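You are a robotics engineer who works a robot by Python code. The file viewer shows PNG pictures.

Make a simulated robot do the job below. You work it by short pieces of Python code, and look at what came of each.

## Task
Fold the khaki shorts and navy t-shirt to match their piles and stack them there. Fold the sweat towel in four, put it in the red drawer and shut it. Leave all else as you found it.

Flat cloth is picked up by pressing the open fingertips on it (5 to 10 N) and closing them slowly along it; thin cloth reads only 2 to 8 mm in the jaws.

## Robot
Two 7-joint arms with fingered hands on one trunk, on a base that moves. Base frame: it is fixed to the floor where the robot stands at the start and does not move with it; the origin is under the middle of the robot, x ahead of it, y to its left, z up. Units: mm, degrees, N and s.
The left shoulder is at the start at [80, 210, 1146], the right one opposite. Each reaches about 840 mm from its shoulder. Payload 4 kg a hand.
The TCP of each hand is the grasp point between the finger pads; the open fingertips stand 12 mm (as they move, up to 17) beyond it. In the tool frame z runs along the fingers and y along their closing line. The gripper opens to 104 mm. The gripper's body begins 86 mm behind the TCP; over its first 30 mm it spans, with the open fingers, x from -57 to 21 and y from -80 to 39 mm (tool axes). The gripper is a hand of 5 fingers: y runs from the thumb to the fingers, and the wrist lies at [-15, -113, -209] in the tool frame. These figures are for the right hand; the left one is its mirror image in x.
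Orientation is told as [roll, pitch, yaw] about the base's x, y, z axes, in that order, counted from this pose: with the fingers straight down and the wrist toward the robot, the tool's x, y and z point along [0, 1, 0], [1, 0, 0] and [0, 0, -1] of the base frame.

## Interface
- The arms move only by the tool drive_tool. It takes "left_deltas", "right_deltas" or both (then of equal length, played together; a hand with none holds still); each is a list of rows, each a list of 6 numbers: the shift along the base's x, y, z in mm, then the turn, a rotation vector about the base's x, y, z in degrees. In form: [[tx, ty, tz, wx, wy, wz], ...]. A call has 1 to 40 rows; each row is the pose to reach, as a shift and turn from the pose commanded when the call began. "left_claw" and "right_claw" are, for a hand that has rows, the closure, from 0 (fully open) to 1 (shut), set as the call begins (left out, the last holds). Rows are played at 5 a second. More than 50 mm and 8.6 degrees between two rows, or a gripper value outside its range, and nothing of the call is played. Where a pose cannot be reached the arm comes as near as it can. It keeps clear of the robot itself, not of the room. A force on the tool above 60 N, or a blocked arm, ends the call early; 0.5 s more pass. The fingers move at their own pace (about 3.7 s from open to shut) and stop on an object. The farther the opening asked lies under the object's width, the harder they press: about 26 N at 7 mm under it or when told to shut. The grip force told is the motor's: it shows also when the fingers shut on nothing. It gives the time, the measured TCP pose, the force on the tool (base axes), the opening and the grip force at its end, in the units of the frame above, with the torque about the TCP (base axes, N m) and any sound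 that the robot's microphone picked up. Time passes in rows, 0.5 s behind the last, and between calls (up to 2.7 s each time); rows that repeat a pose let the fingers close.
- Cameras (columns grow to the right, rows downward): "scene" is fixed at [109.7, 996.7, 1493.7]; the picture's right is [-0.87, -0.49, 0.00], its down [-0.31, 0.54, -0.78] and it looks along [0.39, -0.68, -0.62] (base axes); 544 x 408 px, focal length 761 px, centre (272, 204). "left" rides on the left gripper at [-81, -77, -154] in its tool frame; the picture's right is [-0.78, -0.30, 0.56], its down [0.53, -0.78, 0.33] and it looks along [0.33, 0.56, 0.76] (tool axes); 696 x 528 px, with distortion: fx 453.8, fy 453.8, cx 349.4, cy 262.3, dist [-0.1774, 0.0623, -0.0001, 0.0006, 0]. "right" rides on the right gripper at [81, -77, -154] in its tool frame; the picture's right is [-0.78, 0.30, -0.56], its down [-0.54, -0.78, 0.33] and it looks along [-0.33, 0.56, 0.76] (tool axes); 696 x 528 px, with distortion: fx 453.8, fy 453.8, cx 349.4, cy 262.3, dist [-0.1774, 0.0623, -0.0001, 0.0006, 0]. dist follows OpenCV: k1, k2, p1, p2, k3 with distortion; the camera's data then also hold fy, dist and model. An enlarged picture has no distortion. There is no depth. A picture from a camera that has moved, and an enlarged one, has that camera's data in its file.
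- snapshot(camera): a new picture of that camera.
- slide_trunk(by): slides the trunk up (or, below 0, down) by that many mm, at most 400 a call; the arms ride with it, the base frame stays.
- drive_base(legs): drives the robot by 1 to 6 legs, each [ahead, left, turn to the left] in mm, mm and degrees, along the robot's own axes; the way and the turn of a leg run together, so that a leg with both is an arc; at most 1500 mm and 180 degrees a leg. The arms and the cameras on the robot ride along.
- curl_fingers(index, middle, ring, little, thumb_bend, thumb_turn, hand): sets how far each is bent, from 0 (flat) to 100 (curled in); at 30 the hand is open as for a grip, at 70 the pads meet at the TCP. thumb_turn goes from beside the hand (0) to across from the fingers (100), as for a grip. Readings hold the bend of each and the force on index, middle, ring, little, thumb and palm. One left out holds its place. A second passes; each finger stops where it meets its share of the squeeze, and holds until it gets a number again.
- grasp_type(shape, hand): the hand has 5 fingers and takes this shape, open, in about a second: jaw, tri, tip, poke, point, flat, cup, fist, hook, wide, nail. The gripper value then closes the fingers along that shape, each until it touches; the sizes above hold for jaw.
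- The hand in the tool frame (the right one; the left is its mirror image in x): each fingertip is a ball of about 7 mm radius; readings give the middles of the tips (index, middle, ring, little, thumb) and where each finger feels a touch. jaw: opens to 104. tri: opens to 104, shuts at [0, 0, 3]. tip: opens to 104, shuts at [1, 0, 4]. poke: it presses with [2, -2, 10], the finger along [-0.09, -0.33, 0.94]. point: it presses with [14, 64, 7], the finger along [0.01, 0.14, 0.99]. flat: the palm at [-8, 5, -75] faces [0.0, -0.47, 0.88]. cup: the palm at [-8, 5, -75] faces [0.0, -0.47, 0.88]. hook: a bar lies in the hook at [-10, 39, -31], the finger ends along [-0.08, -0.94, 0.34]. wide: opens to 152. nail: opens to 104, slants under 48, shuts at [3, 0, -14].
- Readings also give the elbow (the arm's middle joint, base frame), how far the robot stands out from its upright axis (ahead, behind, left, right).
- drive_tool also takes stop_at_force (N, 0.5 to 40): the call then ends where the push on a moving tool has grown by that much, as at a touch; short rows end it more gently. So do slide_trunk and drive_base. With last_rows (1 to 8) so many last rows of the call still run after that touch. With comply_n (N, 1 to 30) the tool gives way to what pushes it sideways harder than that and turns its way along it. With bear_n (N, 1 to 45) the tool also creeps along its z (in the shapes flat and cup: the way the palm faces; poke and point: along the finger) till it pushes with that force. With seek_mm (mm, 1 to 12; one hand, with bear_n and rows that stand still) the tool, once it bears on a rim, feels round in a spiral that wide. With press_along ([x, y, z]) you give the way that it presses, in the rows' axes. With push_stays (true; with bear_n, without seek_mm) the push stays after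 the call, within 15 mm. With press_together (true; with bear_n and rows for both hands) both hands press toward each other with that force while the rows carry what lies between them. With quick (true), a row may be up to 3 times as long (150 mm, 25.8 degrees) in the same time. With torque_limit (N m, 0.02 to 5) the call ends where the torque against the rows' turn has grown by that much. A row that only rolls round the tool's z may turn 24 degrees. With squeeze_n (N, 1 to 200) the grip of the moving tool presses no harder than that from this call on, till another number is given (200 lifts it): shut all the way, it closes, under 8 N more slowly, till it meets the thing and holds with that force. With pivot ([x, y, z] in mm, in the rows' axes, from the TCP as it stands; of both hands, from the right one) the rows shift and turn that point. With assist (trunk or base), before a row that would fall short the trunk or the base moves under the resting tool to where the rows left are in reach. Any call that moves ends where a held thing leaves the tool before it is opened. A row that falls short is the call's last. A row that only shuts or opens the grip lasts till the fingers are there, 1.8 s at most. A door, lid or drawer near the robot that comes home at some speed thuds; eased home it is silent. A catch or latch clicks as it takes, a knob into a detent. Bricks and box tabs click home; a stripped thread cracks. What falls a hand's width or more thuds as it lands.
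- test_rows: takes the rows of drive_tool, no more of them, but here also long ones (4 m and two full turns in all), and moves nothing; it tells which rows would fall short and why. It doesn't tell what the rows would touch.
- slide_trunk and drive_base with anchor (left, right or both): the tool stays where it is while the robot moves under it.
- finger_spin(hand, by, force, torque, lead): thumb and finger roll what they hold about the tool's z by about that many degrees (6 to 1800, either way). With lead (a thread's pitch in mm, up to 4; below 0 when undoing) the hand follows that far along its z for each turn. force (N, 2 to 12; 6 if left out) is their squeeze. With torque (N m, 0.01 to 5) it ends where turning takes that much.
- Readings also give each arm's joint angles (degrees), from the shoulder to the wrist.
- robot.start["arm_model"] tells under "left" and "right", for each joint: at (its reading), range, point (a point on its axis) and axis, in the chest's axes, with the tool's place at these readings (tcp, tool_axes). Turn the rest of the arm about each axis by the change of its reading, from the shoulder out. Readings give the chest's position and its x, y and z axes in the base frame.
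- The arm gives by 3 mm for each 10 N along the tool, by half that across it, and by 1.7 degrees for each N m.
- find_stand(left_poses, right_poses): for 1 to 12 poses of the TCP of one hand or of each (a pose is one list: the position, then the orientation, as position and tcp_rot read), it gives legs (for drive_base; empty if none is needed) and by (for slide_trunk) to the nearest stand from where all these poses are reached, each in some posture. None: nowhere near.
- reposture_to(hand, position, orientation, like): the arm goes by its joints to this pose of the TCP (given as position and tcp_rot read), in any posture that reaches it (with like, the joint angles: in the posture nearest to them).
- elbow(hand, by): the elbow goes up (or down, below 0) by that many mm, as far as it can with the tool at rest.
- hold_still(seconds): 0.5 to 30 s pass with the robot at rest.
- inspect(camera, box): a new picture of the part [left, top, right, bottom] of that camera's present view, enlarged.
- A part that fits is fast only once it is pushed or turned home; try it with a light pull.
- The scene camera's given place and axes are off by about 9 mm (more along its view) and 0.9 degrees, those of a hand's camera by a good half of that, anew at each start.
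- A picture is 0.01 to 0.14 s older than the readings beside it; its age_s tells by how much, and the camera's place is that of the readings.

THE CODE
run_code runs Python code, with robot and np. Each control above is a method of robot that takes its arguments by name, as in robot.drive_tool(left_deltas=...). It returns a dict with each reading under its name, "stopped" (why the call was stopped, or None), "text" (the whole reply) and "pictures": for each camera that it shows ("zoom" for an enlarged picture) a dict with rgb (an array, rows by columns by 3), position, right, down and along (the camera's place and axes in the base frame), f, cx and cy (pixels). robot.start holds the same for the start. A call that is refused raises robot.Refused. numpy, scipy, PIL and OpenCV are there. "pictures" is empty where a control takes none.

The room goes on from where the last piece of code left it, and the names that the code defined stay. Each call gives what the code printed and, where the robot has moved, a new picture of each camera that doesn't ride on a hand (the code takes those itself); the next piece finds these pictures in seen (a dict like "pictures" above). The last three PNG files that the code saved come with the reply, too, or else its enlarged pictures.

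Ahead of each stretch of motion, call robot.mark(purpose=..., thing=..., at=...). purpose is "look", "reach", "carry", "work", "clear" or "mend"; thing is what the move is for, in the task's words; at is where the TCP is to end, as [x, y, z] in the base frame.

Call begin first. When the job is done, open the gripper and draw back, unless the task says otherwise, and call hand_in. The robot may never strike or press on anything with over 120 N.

Request:
begin()

```text
The code runs in /workdir/runs/start0.
time: 0.0
left_position: [286.3, 433.6, 855.5]
left_tcp_rot: [0.0, 0.1, 0.0]
left_force: [0.0, 0.0, 0.0]
left_wrist_torque: [0.0, 0.0, 0.0]
left_grip_width: 103.7
left_grasp_force: 0.1
left_shape: jaw
left_bend: [30.0, 30.0, 30.0, 30.0, 30.0, 97.0]
left_finger forces: [0.1, 0.0, 0.0, 0.0, 0.0, 0.0]
left_fingertips: [[-6.0, 57.8, 3.1], [11.0, 59.1, 5.3], [27.7, 60.3, 0.2], [43.1, 57.2, -19.3], [0.3, -59.9, 1.9]]
left_joint angles: [99.7, 14.9, -34.4, 119.7, 43.8, -107.2, -42.1]
left_elbow: [59.0, 269.0, 852.0]
right_position: [425.0, 57.3, 905.4]
right_tcp_rot: [0.1, -0.1, -0.2]
right_force: [0.0, 0.0, 0.0]
right_wrist_torque: [0.0, 0.0, 0.0]
right_grip_width: 103.7
right_grasp_force: 0.0
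right_shape: jaw
right_bend: [30.0, 30.0, 30.0, 30.0, 30.0, 97.0]
right_finger forces: [0.1, 0.1, 0.0, 0.0, 0.0, 0.0]
right_fingertips: [[5.9, 58.5, 3.8], [-10.9, 58.7, 3.6], [-28.7, 58.8, -0.1], [-42.9, 57.5, -18.8], [-0.1, -59.5, 1.4]]
right_joint angles: [-73.4, 37.8, 33.6, 103.2, -43.1, -98.1, 19.4]
right_elbow: [118.0, -43.0, 899.0]
trunk travel left (down, up): [-521.0, 319.0]
robot x, y, heading: [0.4, 0.0, 0.2]
stands out: [500.0, 270.0, 500.0, 300.0]
chest position: [1.6, 1.6, 1146.0]
chest axes: [[1.0, 0.0, -0.0014], [0.0, 1.0, -0.0014], [0.0014, 0.0014, 1.0]]
at 0 s; pictures: scene
```

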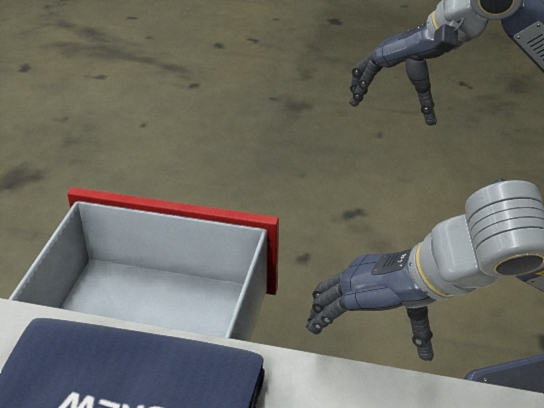

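```python
from PIL import Image
import json
print({k:v for k,v in robot.start.items() if k not in('pictures','text')})
def save(p,name):
    Image.fromarray(np.asarray(p['rgb']).astype('uint8')).save(name)
P={}
for c in ['left','right','scene']:
    r=robot.snapshot(camera=c)
    p=r['pictures'][c];P[c]=p
    print(c,{k:v for k,v in p.items() if k!='rgb'})
    save(p,c+'.png')
print(r['text'])
```

```text
{'stopped': None, 'time': 0.0, 'left_position': [286.3, 433.6, 855.5], 'left_tcp_rot': [0.0, 0.1, 0.0], 'left_force': [0.0, 0.0, 0.0], 'left_wrist_torque': [0.0, 0.0, 0.0], 'left_grip_width': 103.7, 'left_grasp_force': 0.1, 'left_shape': 'jaw', 'left_bend': [30.0, 30.0, 30.0, 30.0, 30.0, 97.0], 'left_finger forces': [0.1, 0.0, 0.0, 0.0, 0.0, 0.0], 'left_fingertips': [[-6.0, 57.8, 3.1], [11.0, 59.1, 5.3], [27.7, 60.3, 0.2], [43.1, 57.2, -19.3], [0.3, -59.9, 1.9]], 'left_joint angles': [99.7, 14.9, -34.4, 119.7, 43.8, -107.2, -42.1], 'left_elbow': [59.0, 269.0, 852.0], 'right_position': [425.0, 57.3, 905.4], 'right_tcp_rot': [0.1, -0.1, -0.2], 'right_force': [0.0, 0.0, 0.0], 'right_wrist_torque': [0.0, 0.0, 0.0], 'right_grip_width': 103.7, 'right_grasp_force': 0.0, 'right_shape': 'jaw', 'right_bend': [30.0, 30.0, 30.0, 30.0, 30.0, 97.0], 'right_finger forces': [0.1, 0.1, 0.0, 0.0, 0.0, 0.0], 'right_fingertips': [[5.9, 58.5, 3.8], [-10.9, 58.7, 3.6], [-28.7, 58.8, -0.1], [-42.9, 57.5, -18.8], [-0.1, -59.5, 1.4]], 'right_joint angles': [-73.4, 37.8, 33.6, 103.2, -43.1, -98.1, 19.4], 'right_elbow': [118.0, -43.0, 899.0], 'trunk travel left (down, up)': [-521.0, 319.0], 'robot x, y, heading': [0.4, 0.0, 0.2], 'stands out': [500.0, 270.0, 500.0, 300.0], 'chest position': [1.6, 1.6, 1146.0], 'chest axes': [[1.0, 0.0, -0.0014], [0.0, 1.0, -0.0014], [0.0014, 0.0014, 1.0]], 'arm_model':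 {'left': {'at': [99.67, 14.95, -34.36, 119.72, 43.79, -107.23, -42.05], 'range': [[-107.0, 107.0], [-66.0, 124.0], [-147.0, 147.0], [2.0, 147.0], [-164.0, 164.0], [-115.0, 115.0], [-172.0, 172.0]], 'point': [[78.3, 208.3, 70.5], [78.4, 208.4, 0.5], [74.6, 231.4, -86.4], [57.4, 267.4, -293.6], [91.1, 315.5, -215.0], [170.1, 445.8, -79.3], [212.3, 445.9, -135.2]], 'axis': [[-0.0014, -0.0014, 1.0], [0.9858, 0.168, 0.0016], [0.042, -0.2556, 0.9659], [0.9056, -0.3986, -0.1449], [-0.3873, -0.6383, -0.6653], [0.5342, -0.7435, 0.4023], [-0.603, -0.0016, 0.7977]], 'slides': [False, False, False, False, False, False, False], 'tcp': [283.9, 431.2, -288.4], 'tool_axes': [[0.0002, 1.0, 0.0022], [1.0, -0.0002, 0.0015], [0.0015, 0.0022, -1.0]]}, 'right': {'at': [-73.36, 37.78, 33.61, 103.19, -43.1, -98.08, 19.44], 'range': [[-107.0, 107.0], [-66.0, 124.0], [-147.0, 147.0], [2.0, 147.0], [-164.0, 164.0], [-115.0, 115.0], [-172.0, 172.0]], 'point': [[78.3, -211.7, 69.9], [78.4, -211.6, -0.1], [94.3, -158.7, -71.1], [117.0, -44.6, -247.1], [173.6, -27.0, -168.9], [308.0, 39.2, -30.5], [350.4, 39.3, -86.2]], 'axis': [[0.0014, 0.0014, -1.0], [0.9581, -0.2864, 0.0009], [0.1766, 0.5881, -0.7893], [0.6732, -0.6572, -0.3391], [0.6589, 0.3248, 0.6785], [0.2621, -0.9446, 0.1977], [0.6055, 0.0014, -0.7958]], 'slides': [False, False, False, False, False, False, False], 'tcp': [422.5, 54.7, -239.2], 'tool_axes': [[0.003, 1.0, 0.0041], [1.0, -0.0031, 0.0046], [0.0046, 0.0041, -1.0]]}}}
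left {'position': array([ 209.6,  352.3, 1009.1]), 'right': array([-0.2977, -0.7748, -0.5577]), 'down': array([-0.7763,  0.5364, -0.3309]), 'along': array([ 0.5556,  0.3345, -0.7613]), 'f': 453.8, 'cx': 349.4, 'cy': 262.3, 'fy': 453.8, 'dist': array([-1.774e-01,  6.230e-02, -1.000e-04,  6.000e-04,  0.000e+00]), 'model': 'radial', 'age_s': 0.014}
right {'position': array([ 348.6,  137.2, 1060.4]), 'right': array([ 0.2915, -0.7792,  0.5549]), 'down': array([-0.7783, -0.5304, -0.336 ]), 'along': array([ 0.5561, -0.3339, -0.7611]), 'f': 453.8, 'cx': 349.4, 'cy': 262.3, 'fy': 453.8, 'dist': array([-1.774e-01,  6.230e-02, -1.000e-04,  6.000e-04,  0.000e+00]), 'model': 'radial', 'age_s': 0.04}
scene {'position': array([ 109.7,  996.7, 1493.7]), 'right': array([-0.8696, -0.4938,  0.    ]), 'down': array([-0.3086,  0.5435, -0.7806]), 'along': array([ 0.3854, -0.6788, -0.625 ]), 'f': 761.3, 'cx': 272.0, 'cy': 204.0, 'age_s': 0.033}
taken
at 0 s; pictures: left.png, right.png, scene.png
```

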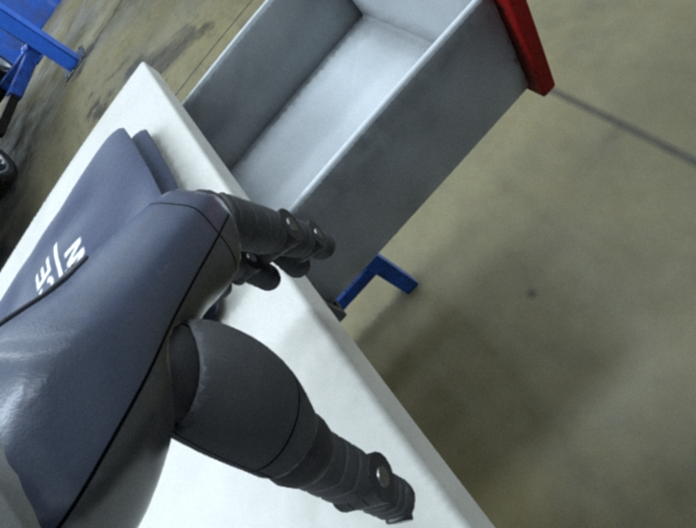

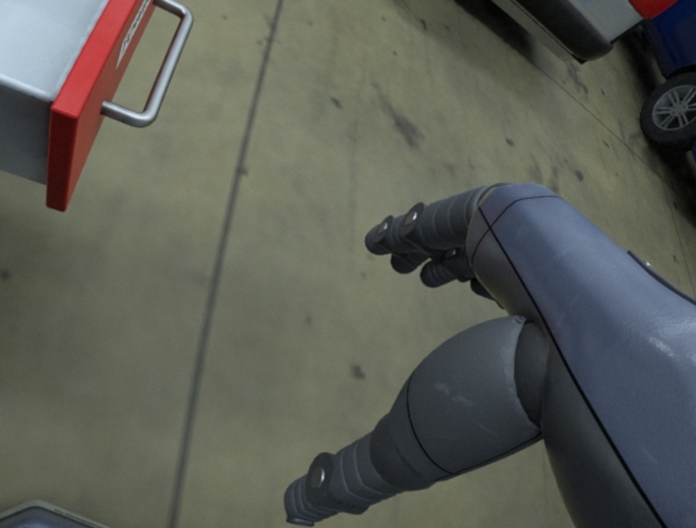

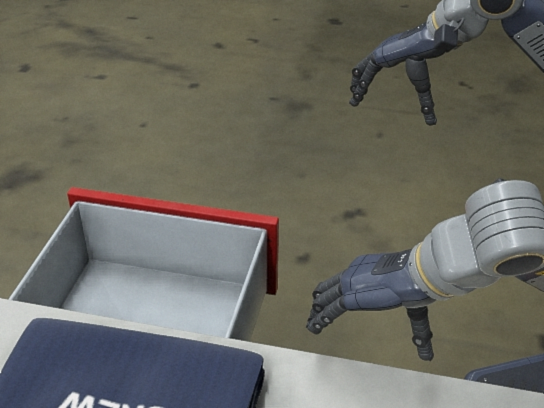

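```python
import cv2
from scipy.spatial.transform import Rotation as Rot
np.set_printoptions(precision=1,suppress=True)
def ray(p,u,v):
    if 'dist' in p and p.get('dist') is not None:
        K=np.array([[p['f'],0,p['cx']],[0,p.get('fy',p['f']),p['cy']],[0,0,1]])
        x,y=cv2.undistortPointsIter(np.array([[[u,v]]],float),K,np.array(p['dist'],float),None,None,(3,100,1e-9))[0,0]
    else:
        x,y=(u-p['cx'])/p['f'],(v-p['cy'])/p['f']
    d=np.array(p['along'])+x*np.array(p['right'])+y*np.array(p['down'])
    return np.array(p['position'],float),d/np.linalg.norm(d)
def onz(p,u,v,z):
    o,d=ray(p,u,v); return o+d*(z-o[2])/d[2]
def tri(*obs):
    A=np.zeros((3,3));b=np.zeros(3);R=[]
    for p,u,v in obs:
        o,d=ray(p,u,v);M=np.eye(3)-np.outer(d,d);A+=M;b+=M@o;R.append((o,M))
    X=np.linalg.solve(A,b)
    return X,[round(float(np.linalg.norm(M@(X-o))),1) for o,M in R]
def proj(p,X):
    X=np.asarray(X,float).reshape(-1,3)-np.array(p['position'])
    z=X@np.array(p['along']);x=X@np.array(p['right'])/z;y=X@np.array(p['down'])/z
    if p.get('dist') is not None:
        k1,k2,p1,p2,k3=p['dist'];r2=x*x+y*y;f=1+k1*r2+k2*r2*r2
        x,y=x*f+2*p1*x*y+p2*(r2+2*x*x),y*f+p1*(r2+2*y*y)+2*p2*x*y
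    return np.c_[x*p['f']+p['cx'],y*p['f']+p['cy']]
S,L,Rr=P['scene'],P['left'],P['right']
print('drawer front bottom',tri((S,276,293),(L,545,94),(Rr,63,211)))
print('drawer front top',tri((S,278,217),(Rr,69,113)))
print('inner floor corner', tri((S,91,259),(L,361,14)))
for z in [700,750,800,850]:
    print(z,onz(S,0,299,z),onz(S,544,392,z),onz(L,143,62,z),onz(L,495,527,z))
print('pile corner',tri((S,33,320),(L,121,128)))
```

```text
drawer front bottom (array([530.9, 245.2, 617.8]), [3.1, 5.5, 3.0])
drawer front top (array([526.7, 243.2, 779. ]), [0.8, 0.8])
inner floor corner (array([810.2, 354.8, 656.1]), [0.0, 0.0])
700 [832.2 519.3 700. ] [108.2 296.9 700. ] [1206.3  780.1  700. ] [199.8 459.7 700. ]
750 [786.7 549.3 750. ] [108.3 341.  750. ] [1045.1  710.9  750. ] [201.4 442.4 750. ]
800 [741.2 579.4 800. ] [108.4 385.1 800. ] [883.8 641.7 800. ] [202.9 425.  800. ]
850 [695.6 609.5 850. ] [108.5 429.2 850. ] [722.6 572.5 850. ] [204.5 407.6 850. ]
pile corner (array([640.9, 613.5, 847.7]), [0.3, 0.3])
at 0 s; pictures: none, as the robot has not moved
```

```python
def snap(c,name=None):
    p=robot.snapshot(camera=c)['pictures'][c]
    save(p,(name or c)+'.png'); return p
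def st(r):
    for k in ['stopped','time','left_position','left_tcp_rot','left_force','left_grip_width','right_position','right_tcp_rot','right_force','right_grip_width','robot x, y, heading','chest position','left_elbow','right_elbow']:
        if k in r: print(k,r[k],end='; ')
    print()
robot.mark(purpose='look',thing='the table with the clothes',at=[286,434,1135])
r=robot.slide_trunk(by=280);st(r)
L1=snap('left');R1=snap('right')
```

```text
stopped None; time 4.0; left_position [286.7, 434.1, 1135.1]; left_tcp_rot [-0.1, 0.1, 0.0]; left_force [0.4, 0.1, -1.3]; left_grip_width 103.7; right_position [425.3, 57.6, 1184.4]; right_tcp_rot [0.0, 0.0, -0.2]; right_force [-1.8, 1.0, -0.4]; right_grip_width 103.7; robot x, y, heading [0.4, 0.0, 0.2]; chest position [2.2, 2.2, 1425.9]; left_elbow [59.0, 269.0, 1132.0]; right_elbow [118.0, -44.0, 1178.0];
at 4 s; pictures: scene, left.png, right.png
```

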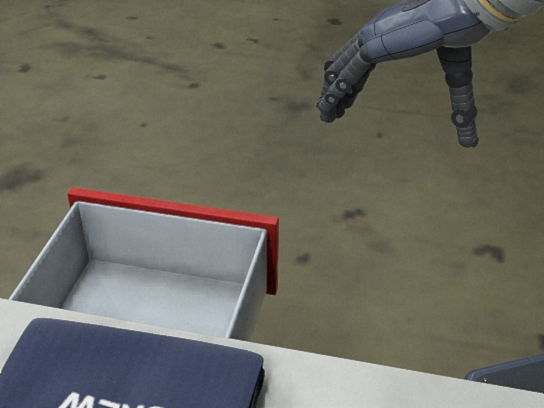

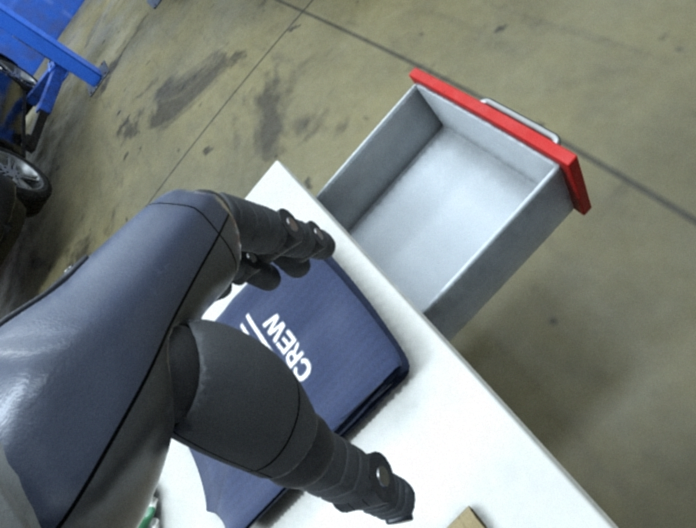

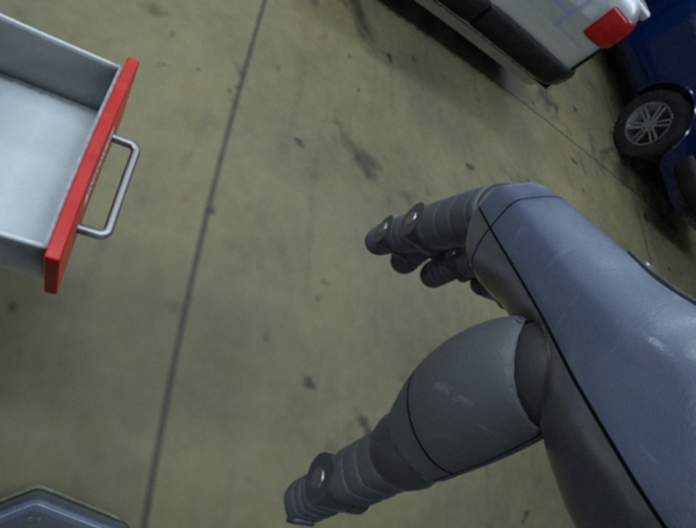

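```python
print(tri((L,143,62),(L1,276,161)))
for z in [820,830,840]:
    print(z,onz(S,0,299,z),onz(S,544,392,z),onz(L1,276,161,z),onz(L1,612,527,z),onz(L,143,62,z),onz(L,495,527,z))
print('drawer front corners',tri((S,278,217),(Rr,69,113),(R1,62,252),(L1,577,154)), tri((S,69,189),(R1,138,60),(L1,417,68)))
print('base',tri((Rr,38,502),(R1,38,487)))
for z in [200,300,400]:
    print(z,onz(Rr,38,502,z),onz(R1,38,487,z),onz(S,466,376,z),onz(S,544,354,z))
print('khaki',onz(L1,470,507,850))
print('leg',onz(L,415,288,0),onz(L,380,258,30))
print(onz(L1,408,370,850),onz(L1,330,258,850),onz(L1,195,460,850),onz(L1,148,515,850))
```

```text
(array([827.4, 619.5, 817.3]), [1.9, 1.9])
820 [722.9 591.4 820. ] [108.5 402.7 820. ] [823.2 619.7 820. ] [159.8 416.8 820. ] [819.4 614.  820. ] [203.6 418.  820. ]
830 [713.8 597.5 830. ] [108.5 411.5 830. ] [810.1 614.1 830. ] [160.8 415.5 830. ] [787.1 600.2 830. ] [203.9 414.5 830. ]
840 [704.7 603.5 840. ] [108.5 420.3 840. ] [797.  608.4 840. ] [161.9 414.1 840. ] [754.9 586.4 840. ] [204.2 411.1 840. ]
drawer front corners (array([528.7, 241.6, 776.5]), [1.1, 2.7, 6.6, 5.7]) (array([848.7, 335.9, 770.6]), [0.6, 4.8, 5.0])
base (array([263.5, 110.7, 190.3]), [2.9, 2.9])
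200 [265.9 108.6 200. ] [262.8 113.4 200. ] [ 261.6 -104.1  200. ] [ 132.8 -246.1  200. ]
300 [275.5 111.9 300. ] [270.4 115.6 300. ] [249.8 -19.  300. ] [ 131. -150.  300.]
400 [285.1 115.2 400. ] [278.  117.7 400. ] [238.1  66.1 400. ] [129.2 -53.9 400. ]
khaki [219.6 519.9 850. ]
leg [758.3 648.3   0. ] [877.5 693.3  30. ]
[368.1 526.2 850. ] [553.3 568.7 850. ] [397.3 880.8 850. ] [ 353.7 1008.7  850. ]
at 4 s; pictures: none, as the robot has not moved
```

```python
robot.mark(purpose='look',thing='the clothes on the table',at=[-500,145,1135])
r=robot.drive_base(legs=[[0,0,55]]);st(r)
L2=snap('left','a');R2=snap('right','b')
r=robot.drive_base(legs=[[0,0,52]]);st(r)
L3=snap('left','c');R3=snap('right','d')
Image.fromarray(np.vstack([np.hstack([L2['rgb'],R2['rgb']]),np.hstack([L3['rgb'],R3['rgb']])]).astype('uint8')).save('all.png')
```

```text
stopped None; time 6.7; left_position [-200.8, 479.8, 1135.5]; left_tcp_rot [-0.1, 0.1, 56.1]; left_force [-0.1, 1.1, -0.7]; left_grip_width 103.7; right_position [189.0, 385.0, 1185.1]; right_tcp_rot [0.0, -0.1, 56.0]; right_force [-1.8, -0.9, -0.1]; right_grip_width 103.7; robot x, y, heading [4.7, -0.0, 55.8]; chest position [-1.2, 2.7, 1425.9]; left_elbow [-190.0, 199.0, 1131.9]; right_elbow [102.0, 73.9, 1179.0]; 
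stopped None; time 9.3; left_position [-503.4, 130.7, 1135.5]; left_tcp_rot [-0.1, 0.1, 108.9]; left_force [-1.9, 1.0, -0.2]; left_grip_width 103.7; right_position [-191.9, 383.5, 1185.2]; right_tcp_rot [0.0, -0.1, 108.7]; right_force [-0.3, -1.6, 0.1]; right_grip_width 103.7; robot x, y, heading [2.8, -3.7, 109.0]; chest position [-2.9, 0.7, 1425.9]; left_elbow [-273.0, -31.0, 1132.0]; right_elbow [3.0, 126.0, 1179.0];
at 9 s; pictures: scene, c.png, d.png, all.png
```

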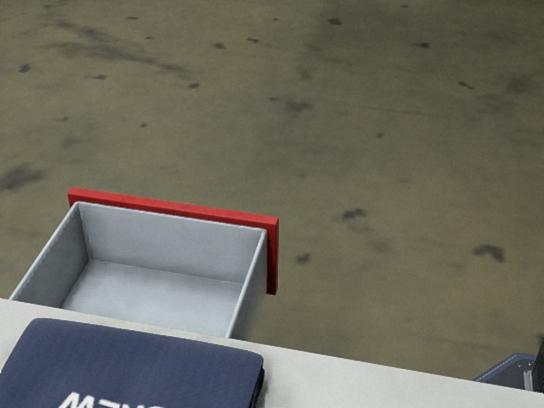

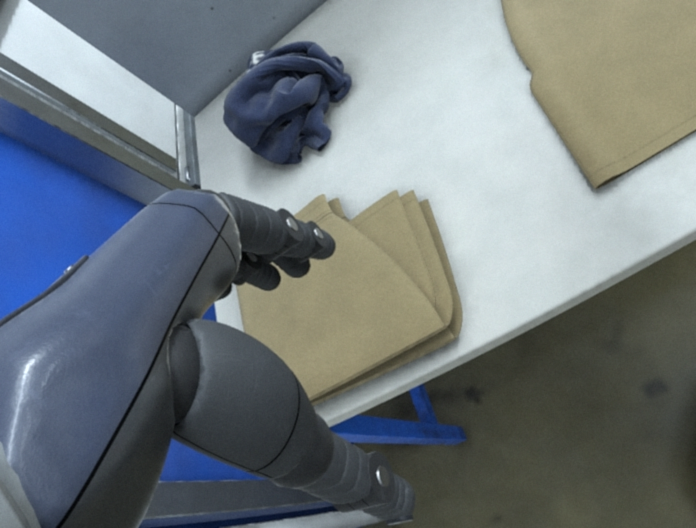

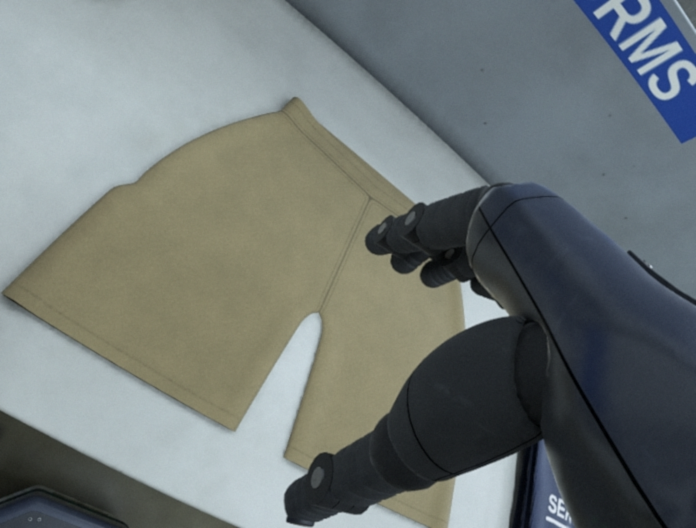

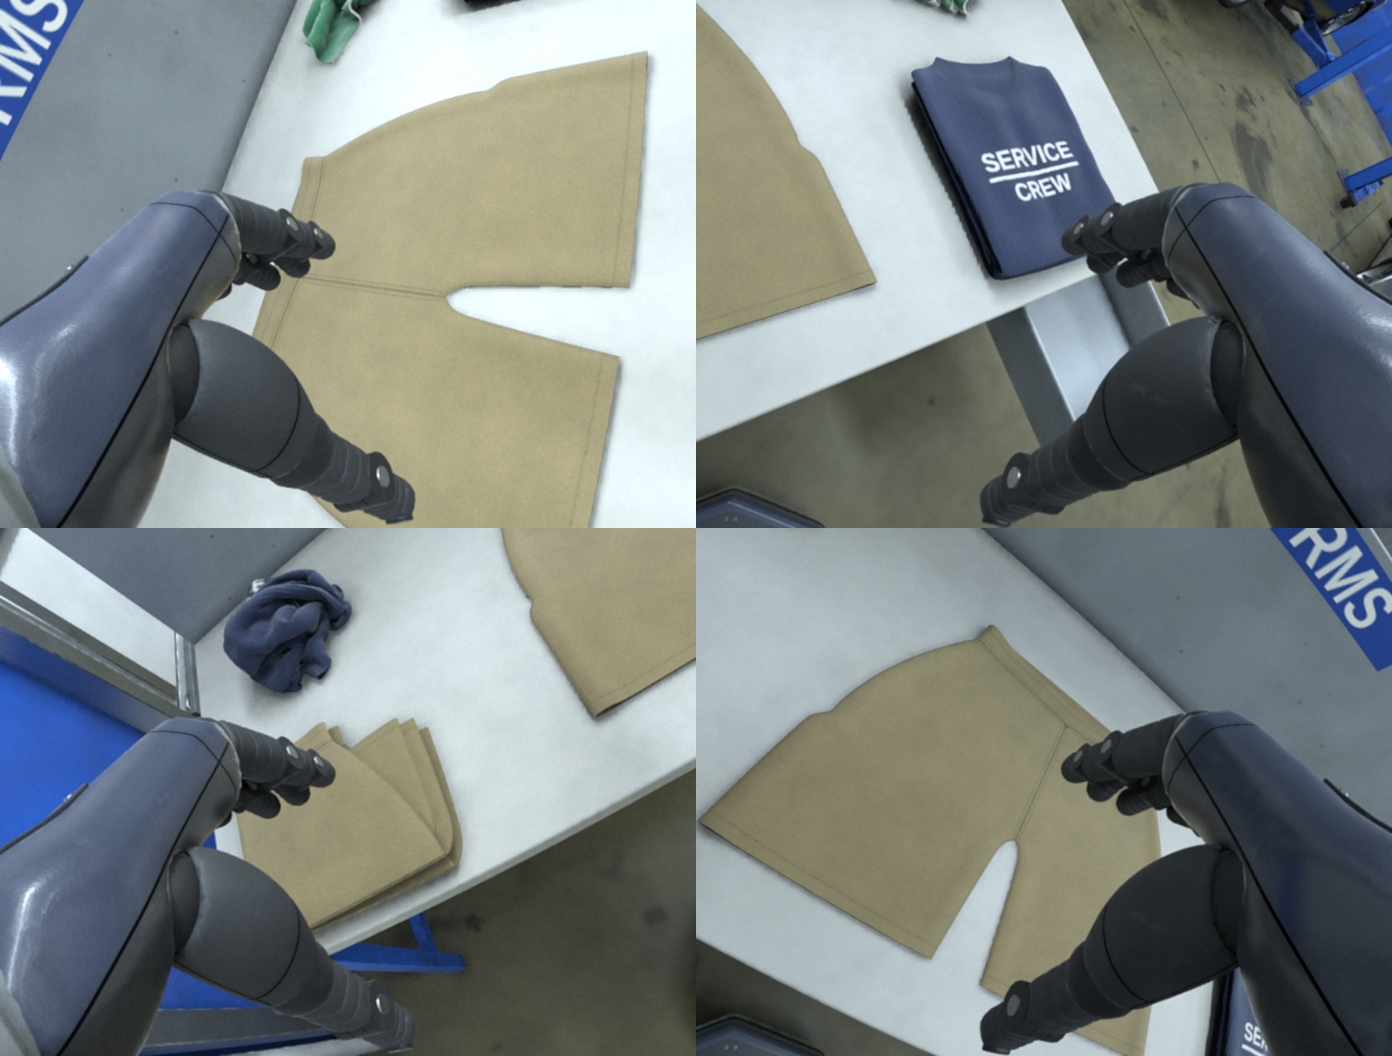

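```python
TH=np.radians(17.4)
U=np.array([np.cos(TH),np.sin(TH),0]);V=np.array([-np.sin(TH),np.cos(TH),0]);Z=np.array([0,0,1.])
M=np.c_[U,V,Z]
def B(t): return M@np.asarray(t,float)
def T(b): return M.T@np.asarray(b,float)
ZT=820
def ortho(p,u0=-1000,u1=1100,v0=250,v1=1200,z=None,s=0.6,grid=100,name=None):
    z=ZT if z is None else z
    us=np.arange(u0,u1,1/s);vs=np.arange(v1,v0,-1/s)
    uu,vv=np.meshgrid(us,vs)
    X=np.c_[uu.ravel(),vv.ravel(),np.full(uu.size,z)]@M.T
    px=proj(p,X)
    d=X-np.array(p['position']);zz=d@np.array(p['along'])
    bad=(zz<=1)|(np.linalg.norm(d,axis=1)>zz*1.7)
    px[bad]=-100
    im=cv2.remap(np.asarray(p['rgb']).astype('uint8'),px[:,0].reshape(uu.shape).astype('float32'),px[:,1].reshape(uu.shape).astype('float32'),cv2.INTER_CUBIC)
    im=np.ascontiguousarray(im)
    if grid:
        ov=im.copy()
        for u in range(int(np.ceil(u0/grid))*grid,int(u1),grid):
            x=int(round((u-u0)*s));cv2.line(ov,(x,0),(x,im.shape[0]),(255,0,0),1)
        for v in range(int(np.ceil(v0/grid))*grid,int(v1),grid):
            y=int(round((v1-v)*s));cv2.line(ov,(0,y),(im.shape[1],y),(255,0,0),1)
        im=cv2.addWeighted(im,0.75,ov,0.25,0)
        for u in range(int(np.ceil(u0/grid))*grid,int(u1),grid):
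            cv2.putText(im,str(u),(int((u-u0)*s)+2,12),0,0.4,(255,60,0),1)
        for v in range(int(np.ceil(v0/grid))*grid,int(v1),grid):
            cv2.putText(im,str(v),(2,int((v1-v)*s)-2),0,0.4,(255,60,0),1)
    if name: Image.fromarray(im).save(name+'.png')
    return im
def sv(im,name): Image.fromarray(np.asarray(im).astype('uint8')).save(name+'.png')
sv(np.vstack([ortho(L2),ortho(R2)]),'o1')
sv(np.vstack([ortho(L3),ortho(R3)]),'o2')
print('shorts corners')
print(T(tri((L2,647,52),(R2,180,283),(L1,470,507))[0]),tri((L2,647,52),(R2,180,283),(L1,470,507))[1])
for a in [tri((L2,629,287),(R3,285,457)),tri((L2,618,357),(R3,235,431)),tri((L2,447,297),(R3,317,311)),tri((L3,596,189),(R3,2,293))]:
    print(T(a[0]),a[1])
```

```text
shorts corners
[370.7 437.6 817.5] [2.3, 5.1, 4.4]
[ 74.2 434.3 852.3] [4.2, 4.2]
[ 11.3 437.1 842.5] [4.0, 4.0]
[ 43.7 613.1 851.5] [0.9, 0.9]
[-267.9  444.8  812.5] [0.3, 0.3]
at 9 s; pictures: o1.png, o2.png
```

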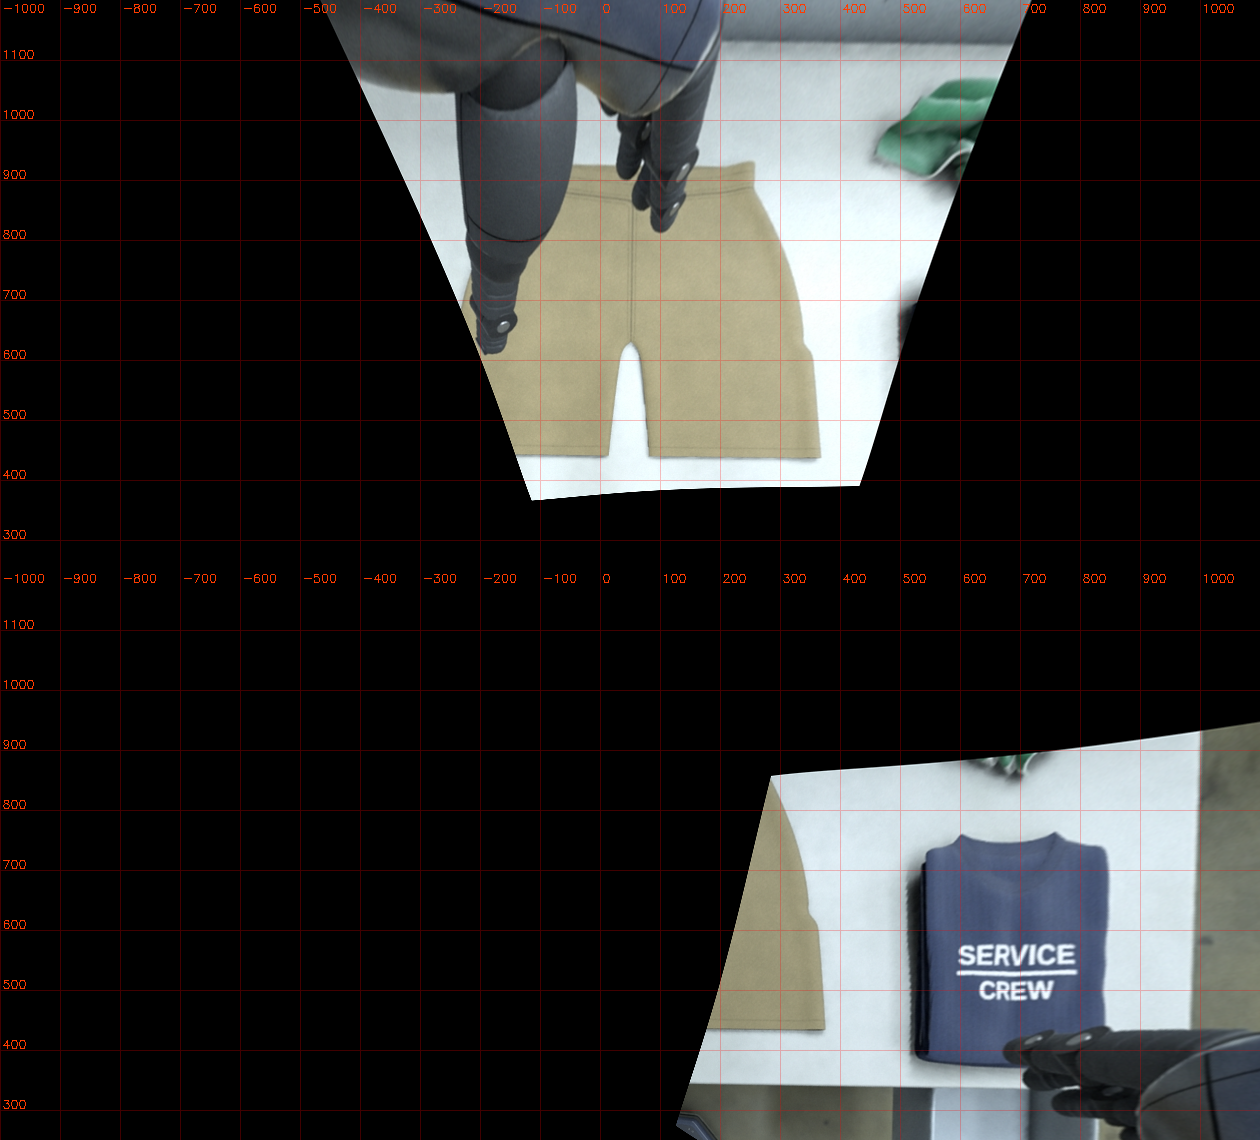

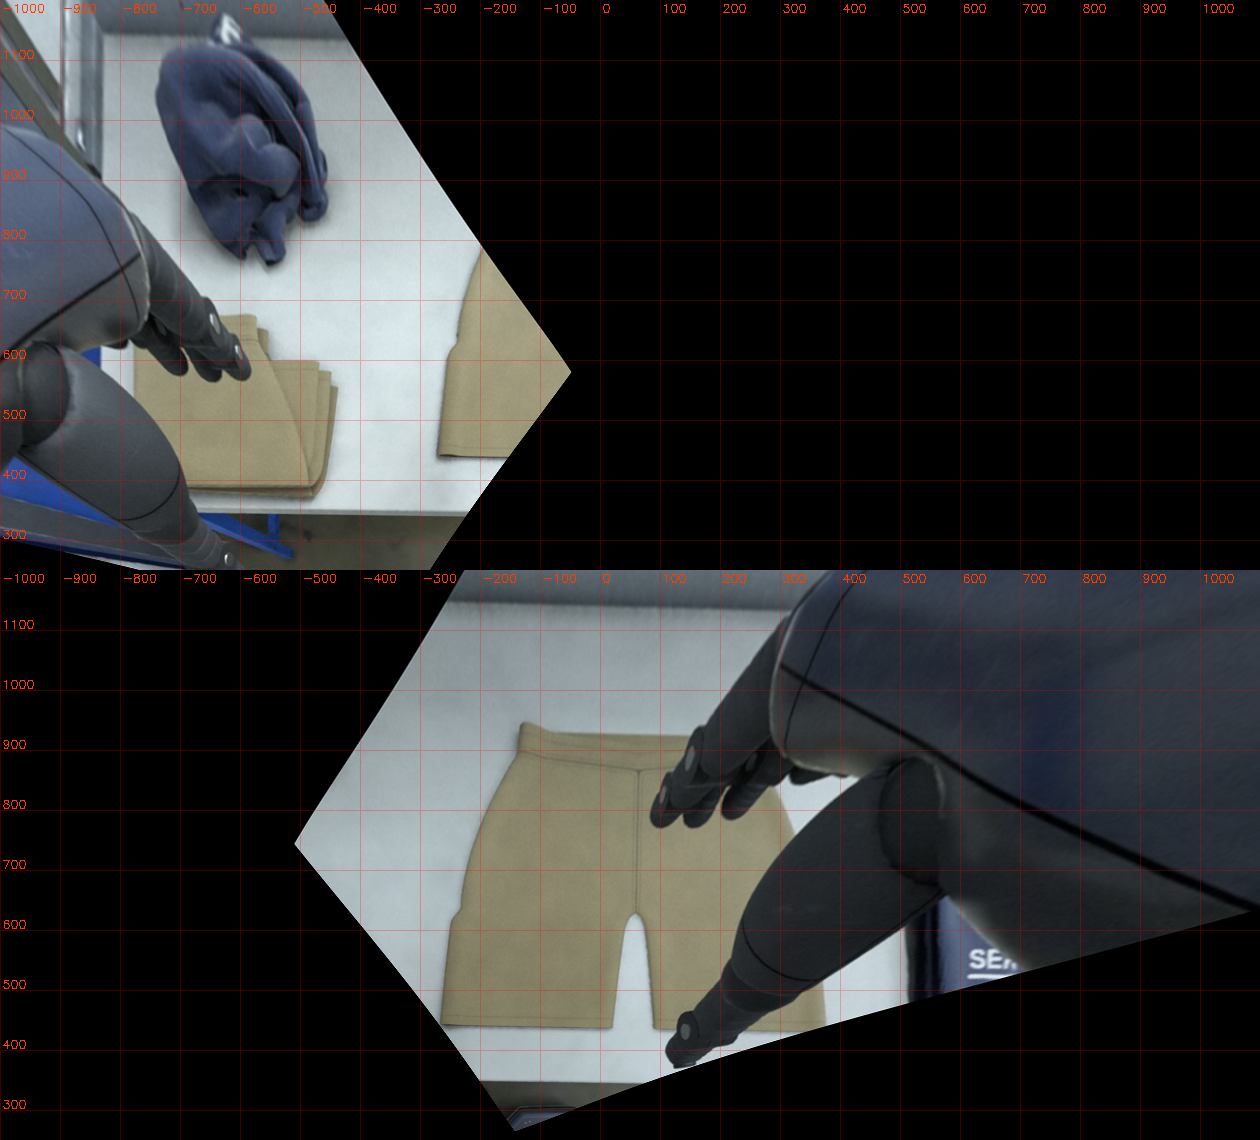

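```python
def insp(c,box,name):
    r=robot.inspect(camera=c,box=box);p=r['pictures']['zoom'];save(p,name+'.png');return p
z1=insp('left',[220,170,480,420],'z1')
z2=insp('left',[200,20,380,180],'z2')
z3=insp('scene',[0,290,300,408],'z3')
print({k:v for k,v in z1.items() if k!='rgb'},z1['rgb'].shape)
```

```text
{'position': array([-401.7,   84.2, 1289.3]), 'right': array([ 0.8, -0. , -0.6]), 'down': array([-0.3, -0.9, -0.3]), 'along': array([-0.5,  0.4, -0.8]), 'f': 921.1, 'cx': 346.8, 'cy': 191.5, 'age_s': 0.03} (524, 696, 3)
at 9 s; pictures: z1.png, z2.png, z3.png
```

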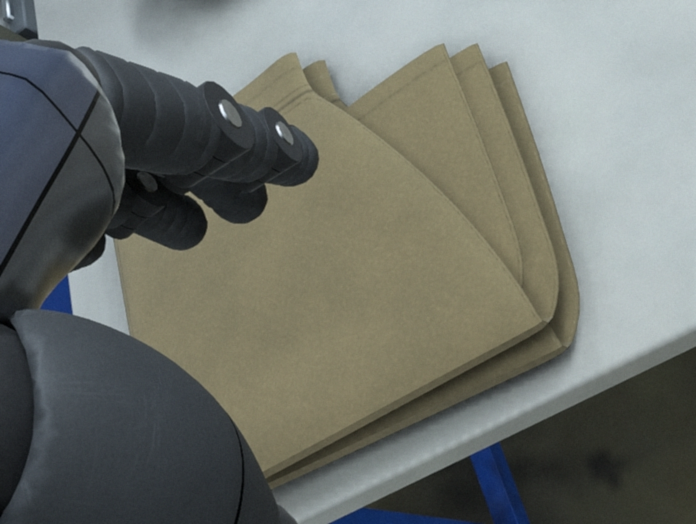

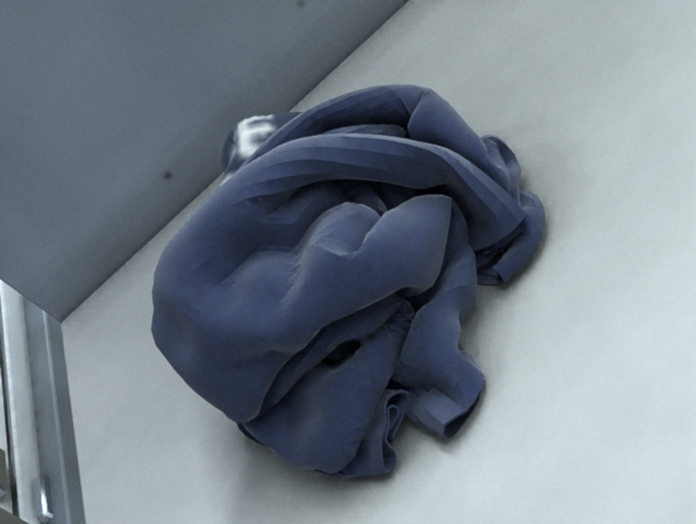

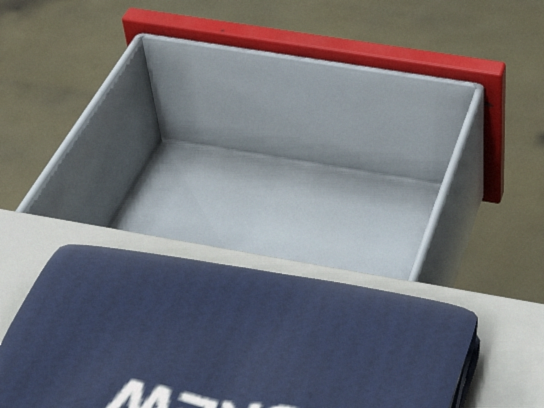

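```python
import time
z1=insp('right',[0,250,120,340],'z1')
z2=insp('right',[230,80,400,210],'z2')
z3=insp('left',[540,120,696,230],'z3')
```

```text
at 9 s; pictures: z1.png, z2.png, z3.png
```

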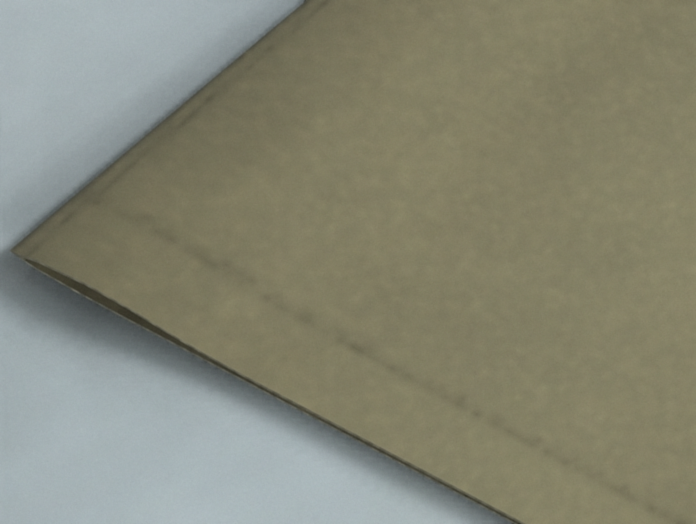

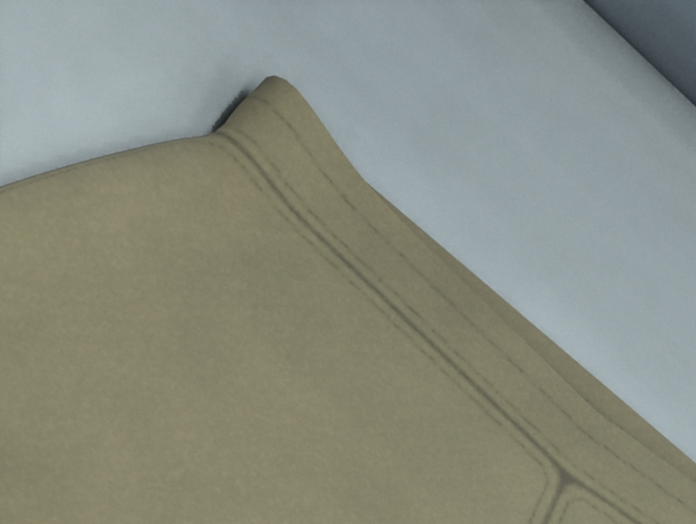

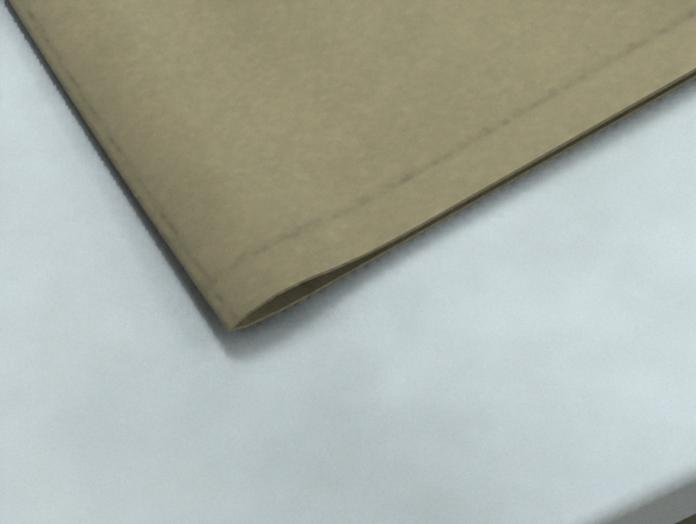

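```python
z1=insp('scene',[440,300,544,408],'z1')
AM=robot.start['arm_model']
def fk(side,q):
    a=AM[side];Rm=np.eye(3);t=np.zeros(3);pts=[]
    for i in range(7):
        ax=np.array(a['axis'][i]);ax=ax/np.linalg.norm(ax);p=np.array(a['point'][i])
        pts.append(Rm@p+t)
        Ri=Rot.from_rotvec(ax*np.radians(q[i]-a['at'][i])).as_matrix()
        t=Rm@(p-Ri@p)+t;Rm=Rm@Ri
    return Rm@np.array(a['tcp'])+t,Rm@np.array(a['tool_axes']).T,np.array(pts)
for s in['left','right']:
    p,R_,pts=fk(s,[0,0,0,0,0,0,0]);print(s,p,'\n',R_,'\n',pts)
r=robot.test_rows(right_deltas=[[*B([0,-300,-200]),0,0,0]]);print(r['text']);print(r.keys())
```

```text
left [  44.2  194.7 -835.1] 
 [[-0.   0.8 -0.6]
 [ 1.   0.   0. ]
 [ 0.  -0.6 -0.8]] 
 [[  78.3  208.3   70.5]
 [  78.4  208.4    0.5]
 [  78.5  208.5  -89.5]
 [  58.8  208.8 -299.6]
 [  79.   208.9 -395.6]
 [  79.2  209.3 -599.6]
 [  79.2  209.5 -669.7]]
right [  44.2 -195.5 -835.6] 
 [[-0.   0.8 -0.6]
 [ 1.   0.   0. ]
 [ 0.  -0.6 -0.8]] 
 [[  78.3 -211.7   69.9]
 [  78.4 -211.6   -0.1]
 [  78.5 -211.5  -90.1]
 [  58.8 -211.2 -300.1]
 [  78.9 -211.1 -396.1]
 [  79.2 -210.8 -600.1]
 [  79.3 -210.7 -670.1]]
every row is in reach
right fingertips at the last pose, as now bent (base frame): [[-125.0, 150.0, 983.0], [-109.0, 156.0, 982.0], [-93.0, 162.0, 986.0], [-78.0, 164.0, 1005.0], [-82.0, 41.0, 984.0]]
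dict_keys(['stopped', 'text', 'every row is in reach', 'right fingertips at the last pose, as now bent (base frame)', 'pictures'])
at 9 s; pictures: scene, z1.png
```

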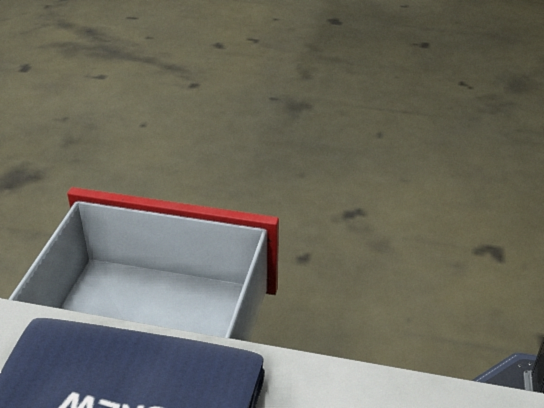

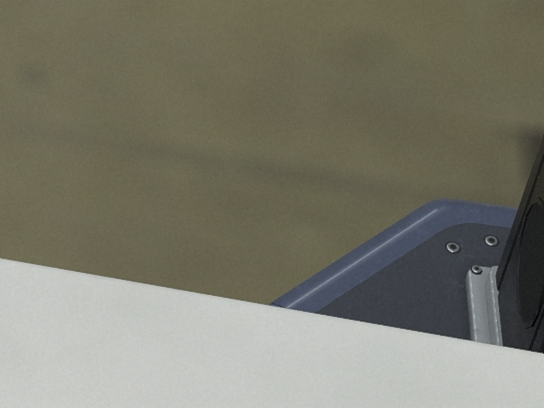

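```python
R0=np.array([[0,1,0],[1,0,0],[0,0,-1.]]).T
def Rof(rpy): return Rot.from_euler('xyz',rpy,degrees=True).as_matrix()@R0
def rpyof(Rm): return Rot.from_matrix(Rm@R0.T).as_euler('xyz',degrees=True)
last=robot.hold_still.__self__ if False else None
cur={'left':(np.array([-503.4,130.7,1135.5]),Rof([-0.1,0.1,108.9])),'right':(np.array([-191.9,383.5,1185.2]),Rof([0,-0.1,108.7]))}
h=np.radians(109);Fw=np.array([np.cos(h),np.sin(h),0]);Lf=np.array([-np.sin(h),np.cos(h),0])
def delta(side,p,Rm):
    return [*(np.asarray(p)-cur[side][0]),*Rot.from_matrix(Rm@cur[side][1].T).as_rotvec(degrees=True)]
for dz in [-250,-350,-450,-550]:
  for a in [200,120,50,-20,-80]:
    Rm=Rof([0,0,109+90])
    p=Fw*a+np.array([0,0,1426+dz])
    r=robot.test_rows(right_deltas=[delta('right',p,Rm)])
    print(dz,a,r['text'].split('right fingertips')[0][:260].replace('\n',' | '))
```

```text
-250 200 every row is in reach | 
-250 120 right hand would fall short: row 1 (row 1: the arm would meet the robot's body; short by 76.0 mm and 22.0 degrees; no clear posture reaches the last pose from here; it does with the base -100.0 mm ahead and 0.0 to the left; it does with the tool turned by [5.0
-250 50 right hand would fall short: row 1 (row 1: the arm would meet the robot's body; short by 144.0 mm and 34.0 degrees; no clear posture reaches the last pose from here; it does with the base -71.0 mm ahead and -71.0 to the left; it does with the tool turned by [5
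-250 -20 right hand would fall short: row 1 (row 1: the arm would meet the robot's body; short by 198.0 mm and 40.0 degrees; no clear posture reaches the last pose from here; it does with the base -71.0 mm ahead and -71.0 to the left; it does with the tool turned by [5
-250 -80 right hand would fall short: row 1 (row 1: the arm would meet the robot's body; short by 237.0 mm and 42.0 degrees; no clear posture reaches the last pose from here; it does with the base -71.0 mm ahead and -71.0 to the left; with assist the robot looks for a 
-350 200 every row is in reach | 
-350 120 every row is in reach | 
-350 50 every row is in reach | 
-350 -20 every row is in reach | 
-350 -80 right hand would fall short: row 1 (row 1: the arm would meet the robot's body; short by 44.0 mm and 8.0 degrees; no clear posture reaches the last pose from here; it does with the base -71.0 mm ahead and 71.0 to the left; with assist the robot looks for a pla
-450 200 every row is in reach | 
-450 120 every row is in reach | 
-450 50 every row is in reach | 
-450 -20 every row is in reach | 
-450 -80 right hand would fall short: row 1 (row 1: the arm would meet the robot's body; short by 47.0 mm and 8.0 degrees; no clear posture reaches the last pose from here; it does with the base -71.0 mm ahead and 71.0 to the left; with assist the robot looks for a pla
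-550 200 every row is in reach | 
-550 120 every row is in reach | 
-550 50 every row is in reach | 
-550 -20 every row is in reach | 
-550 -80 right hand would fall short: row 1 (row 1: the arm would meet the robot's body; short by 57.0 mm and 9.0 degrees; no clear posture reaches the last pose from here; it does with the base -71.0 mm ahead and 71.0 to the left; with assist the robot looks for a pla
at 9 s; pictures: scene
```

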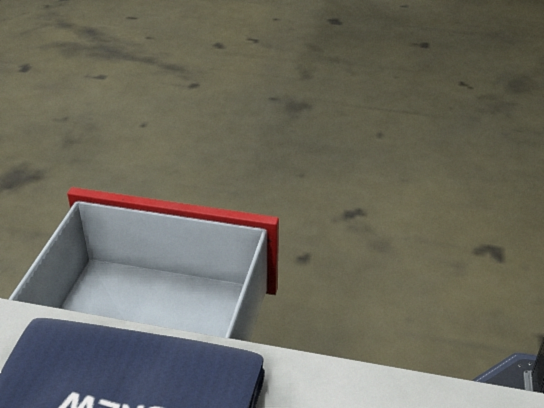

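```python
lib=r'''
import numpy as np, cv2, time
from scipy.spatial.transform import Rotation as Rot, Slerp
STATE={}
def upd(r):
    for k,v in r.items():
        if k not in('pictures','text'): STATE[k]=v
    return r
def pose(side): return np.array(STATE[side+'_position'],float),Rof(STATE[side+'_tcp_rot'])
def ori(yaw,lu=0,lv=0):
    # yaw 0: finger side toward +v. lu,lv: the fingers point that many degrees toward +u,+v
    Rm=Rot.from_euler('z',np.degrees(TH)+90+yaw,degrees=True).as_matrix()@R0
    w=np.cross(-Z,lu*U+lv*V)
    return Rot.from_rotvec(w,degrees=True).as_matrix()@Rm
def stand():
    x,y,h=STATE['robot x, y, heading'];t=T([x,y,0]);return t[0],t[1],h-90-np.degrees(TH),STATE['chest position'][2]
def Hs(s):
    H=np.eye(4);H[:3,:3]=Rot.from_euler('z',s[2]+90+np.degrees(TH),degrees=True).as_matrix();H[:3,3]=B([s[0],s[1],s[3]]);return H
def dl(side,pb,Rm):
    p0,R_=pose(side)
    return [float(x) for x in [*(pb-p0),*Rot.from_matrix(Rm@R_.T).as_rotvec(degrees=True)]]
def vtest(s=None,**w):
    H=np.eye(4) if s is None else Hs(stand())@np.linalg.inv(Hs(s))
    kw={side+'_deltas':[dl(side,H[:3,:3]@B(p)+H[:3,3],H[:3,:3]@Rm) for p,Rm in pts] for side,pts in w.items()}
    r=robot.test_rows(**kw)
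    return ' | '.join(l for l in r['text'].split('\n') if 'fingertips at the last' not in l)
def legto(s):
    c=stand();d=np.linalg.inv(Hs(c))@Hs(s)
    return d[0,3],d[1,3],((s[2]-c[2]+180)%360)-180
def show(r=None):
    if r is not None: upd(r)
    s=stand();print('t',STATE['time'],'stopped',STATE.get('stopped'),'stand',np.round(s,1))
    for side in['left','right']:
        p,Rm=pose(side)
        print(' ',side,'p',T(p),'z',np.round(T(Rm[:,2]),2).tolist(),'y',np.round(T(Rm[:,1]),2).tolist(),'F',T(STATE[side+'_force']),'w',STATE[side+'_grip_width'],'g',STATE[side+'_grasp_force'],'ff',STATE[side+'_finger forces'],'elbow',T(STATE[side+'_elbow']))
    if r is not None:
        for l in r['text'].split('\n'):
            if not l.startswith(('left_','right_','time','trunk','robot x','stands','chest')): print('  >',l[:400])
def tips(side):
    p,Rm=pose(side);return np.array([T(p+Rm@np.array(t)) for t in STATE[side+'_fingertips']])
'''
exec(lib);open('lib1.py','w').write(lib)
upd(r0:=robot.start)
STATE.update({'time':9.3,'left_position':[-503.4,130.7,1135.5],'left_tcp_rot':[-0.1,0.1,108.9],'right_position':[-191.9,383.5,1185.2],'right_tcp_rot':[0,-0.1,108.7],'robot x, y, heading':[2.8,-3.7,109.0],'chest position':[-2.9,0.7,1425.9]})
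print(stand())
def arc(a,b,h,n=6):
    a=np.array(a,float);b=np.array(b,float)
    return [a+(b-a)*t+Z*h*(1-abs(2*t-1)**1.5) for t in np.linspace(0,1,n+1)]
near=arc([-243,480,830],[352,478,840],220);far=arc([-118,885,830],[232,880,840],140)
t0=time.time()
for s in [(0,150,0,1230),(0,180,-15,1230),(-40,180,-25,1250),(30,200,-15,1280)]:
    Lw=[(far[0]+[0,0,120],ori(-75,0,25))]+[(p,ori(-75,0,25)) for p in far]
    Rw=[(near[0]+[0,0,120],ori(75))]+[(p,ori(75)) for p in near]
    print(s,vtest(s,left=Lw,right=Rw)[:900]);print(time.time()-t0)
```

```text
(np.float64(1.5654219884980547), np.float64(-4.368003433827267), np.float64(1.6000000000000014), 1425.9)
(0, 150, 0, 1230) left hand would fall short: row 7, 8 (row 7: joint 4 at its end (1 is at the shoulder); short by 51.0 mm and 0.0 degrees; no clear posture reaches the last pose from here; it does with the base 71.0 mm ahead and -71.0 to the left and the trunk moved by -150.0; with assist the robot looks for a place from which the rows are in reach)
0.45909786224365234
(0, 180, -15, 1230) right hand would fall short: row 1 (row 1: the arm would meet the other arm; short by 10.0 mm and 3.0 degrees; another posture of the arm reaches the last pose; with assist the robot looks for a place from which the rows are in reach)
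1.049638271331787
(-40, 180, -25, 1250) every row is in reach
1.324840784072876
(30, 200, -15, 1280) every row is in reach
1.5804753303527832
at 9 s; pictures: scene
```

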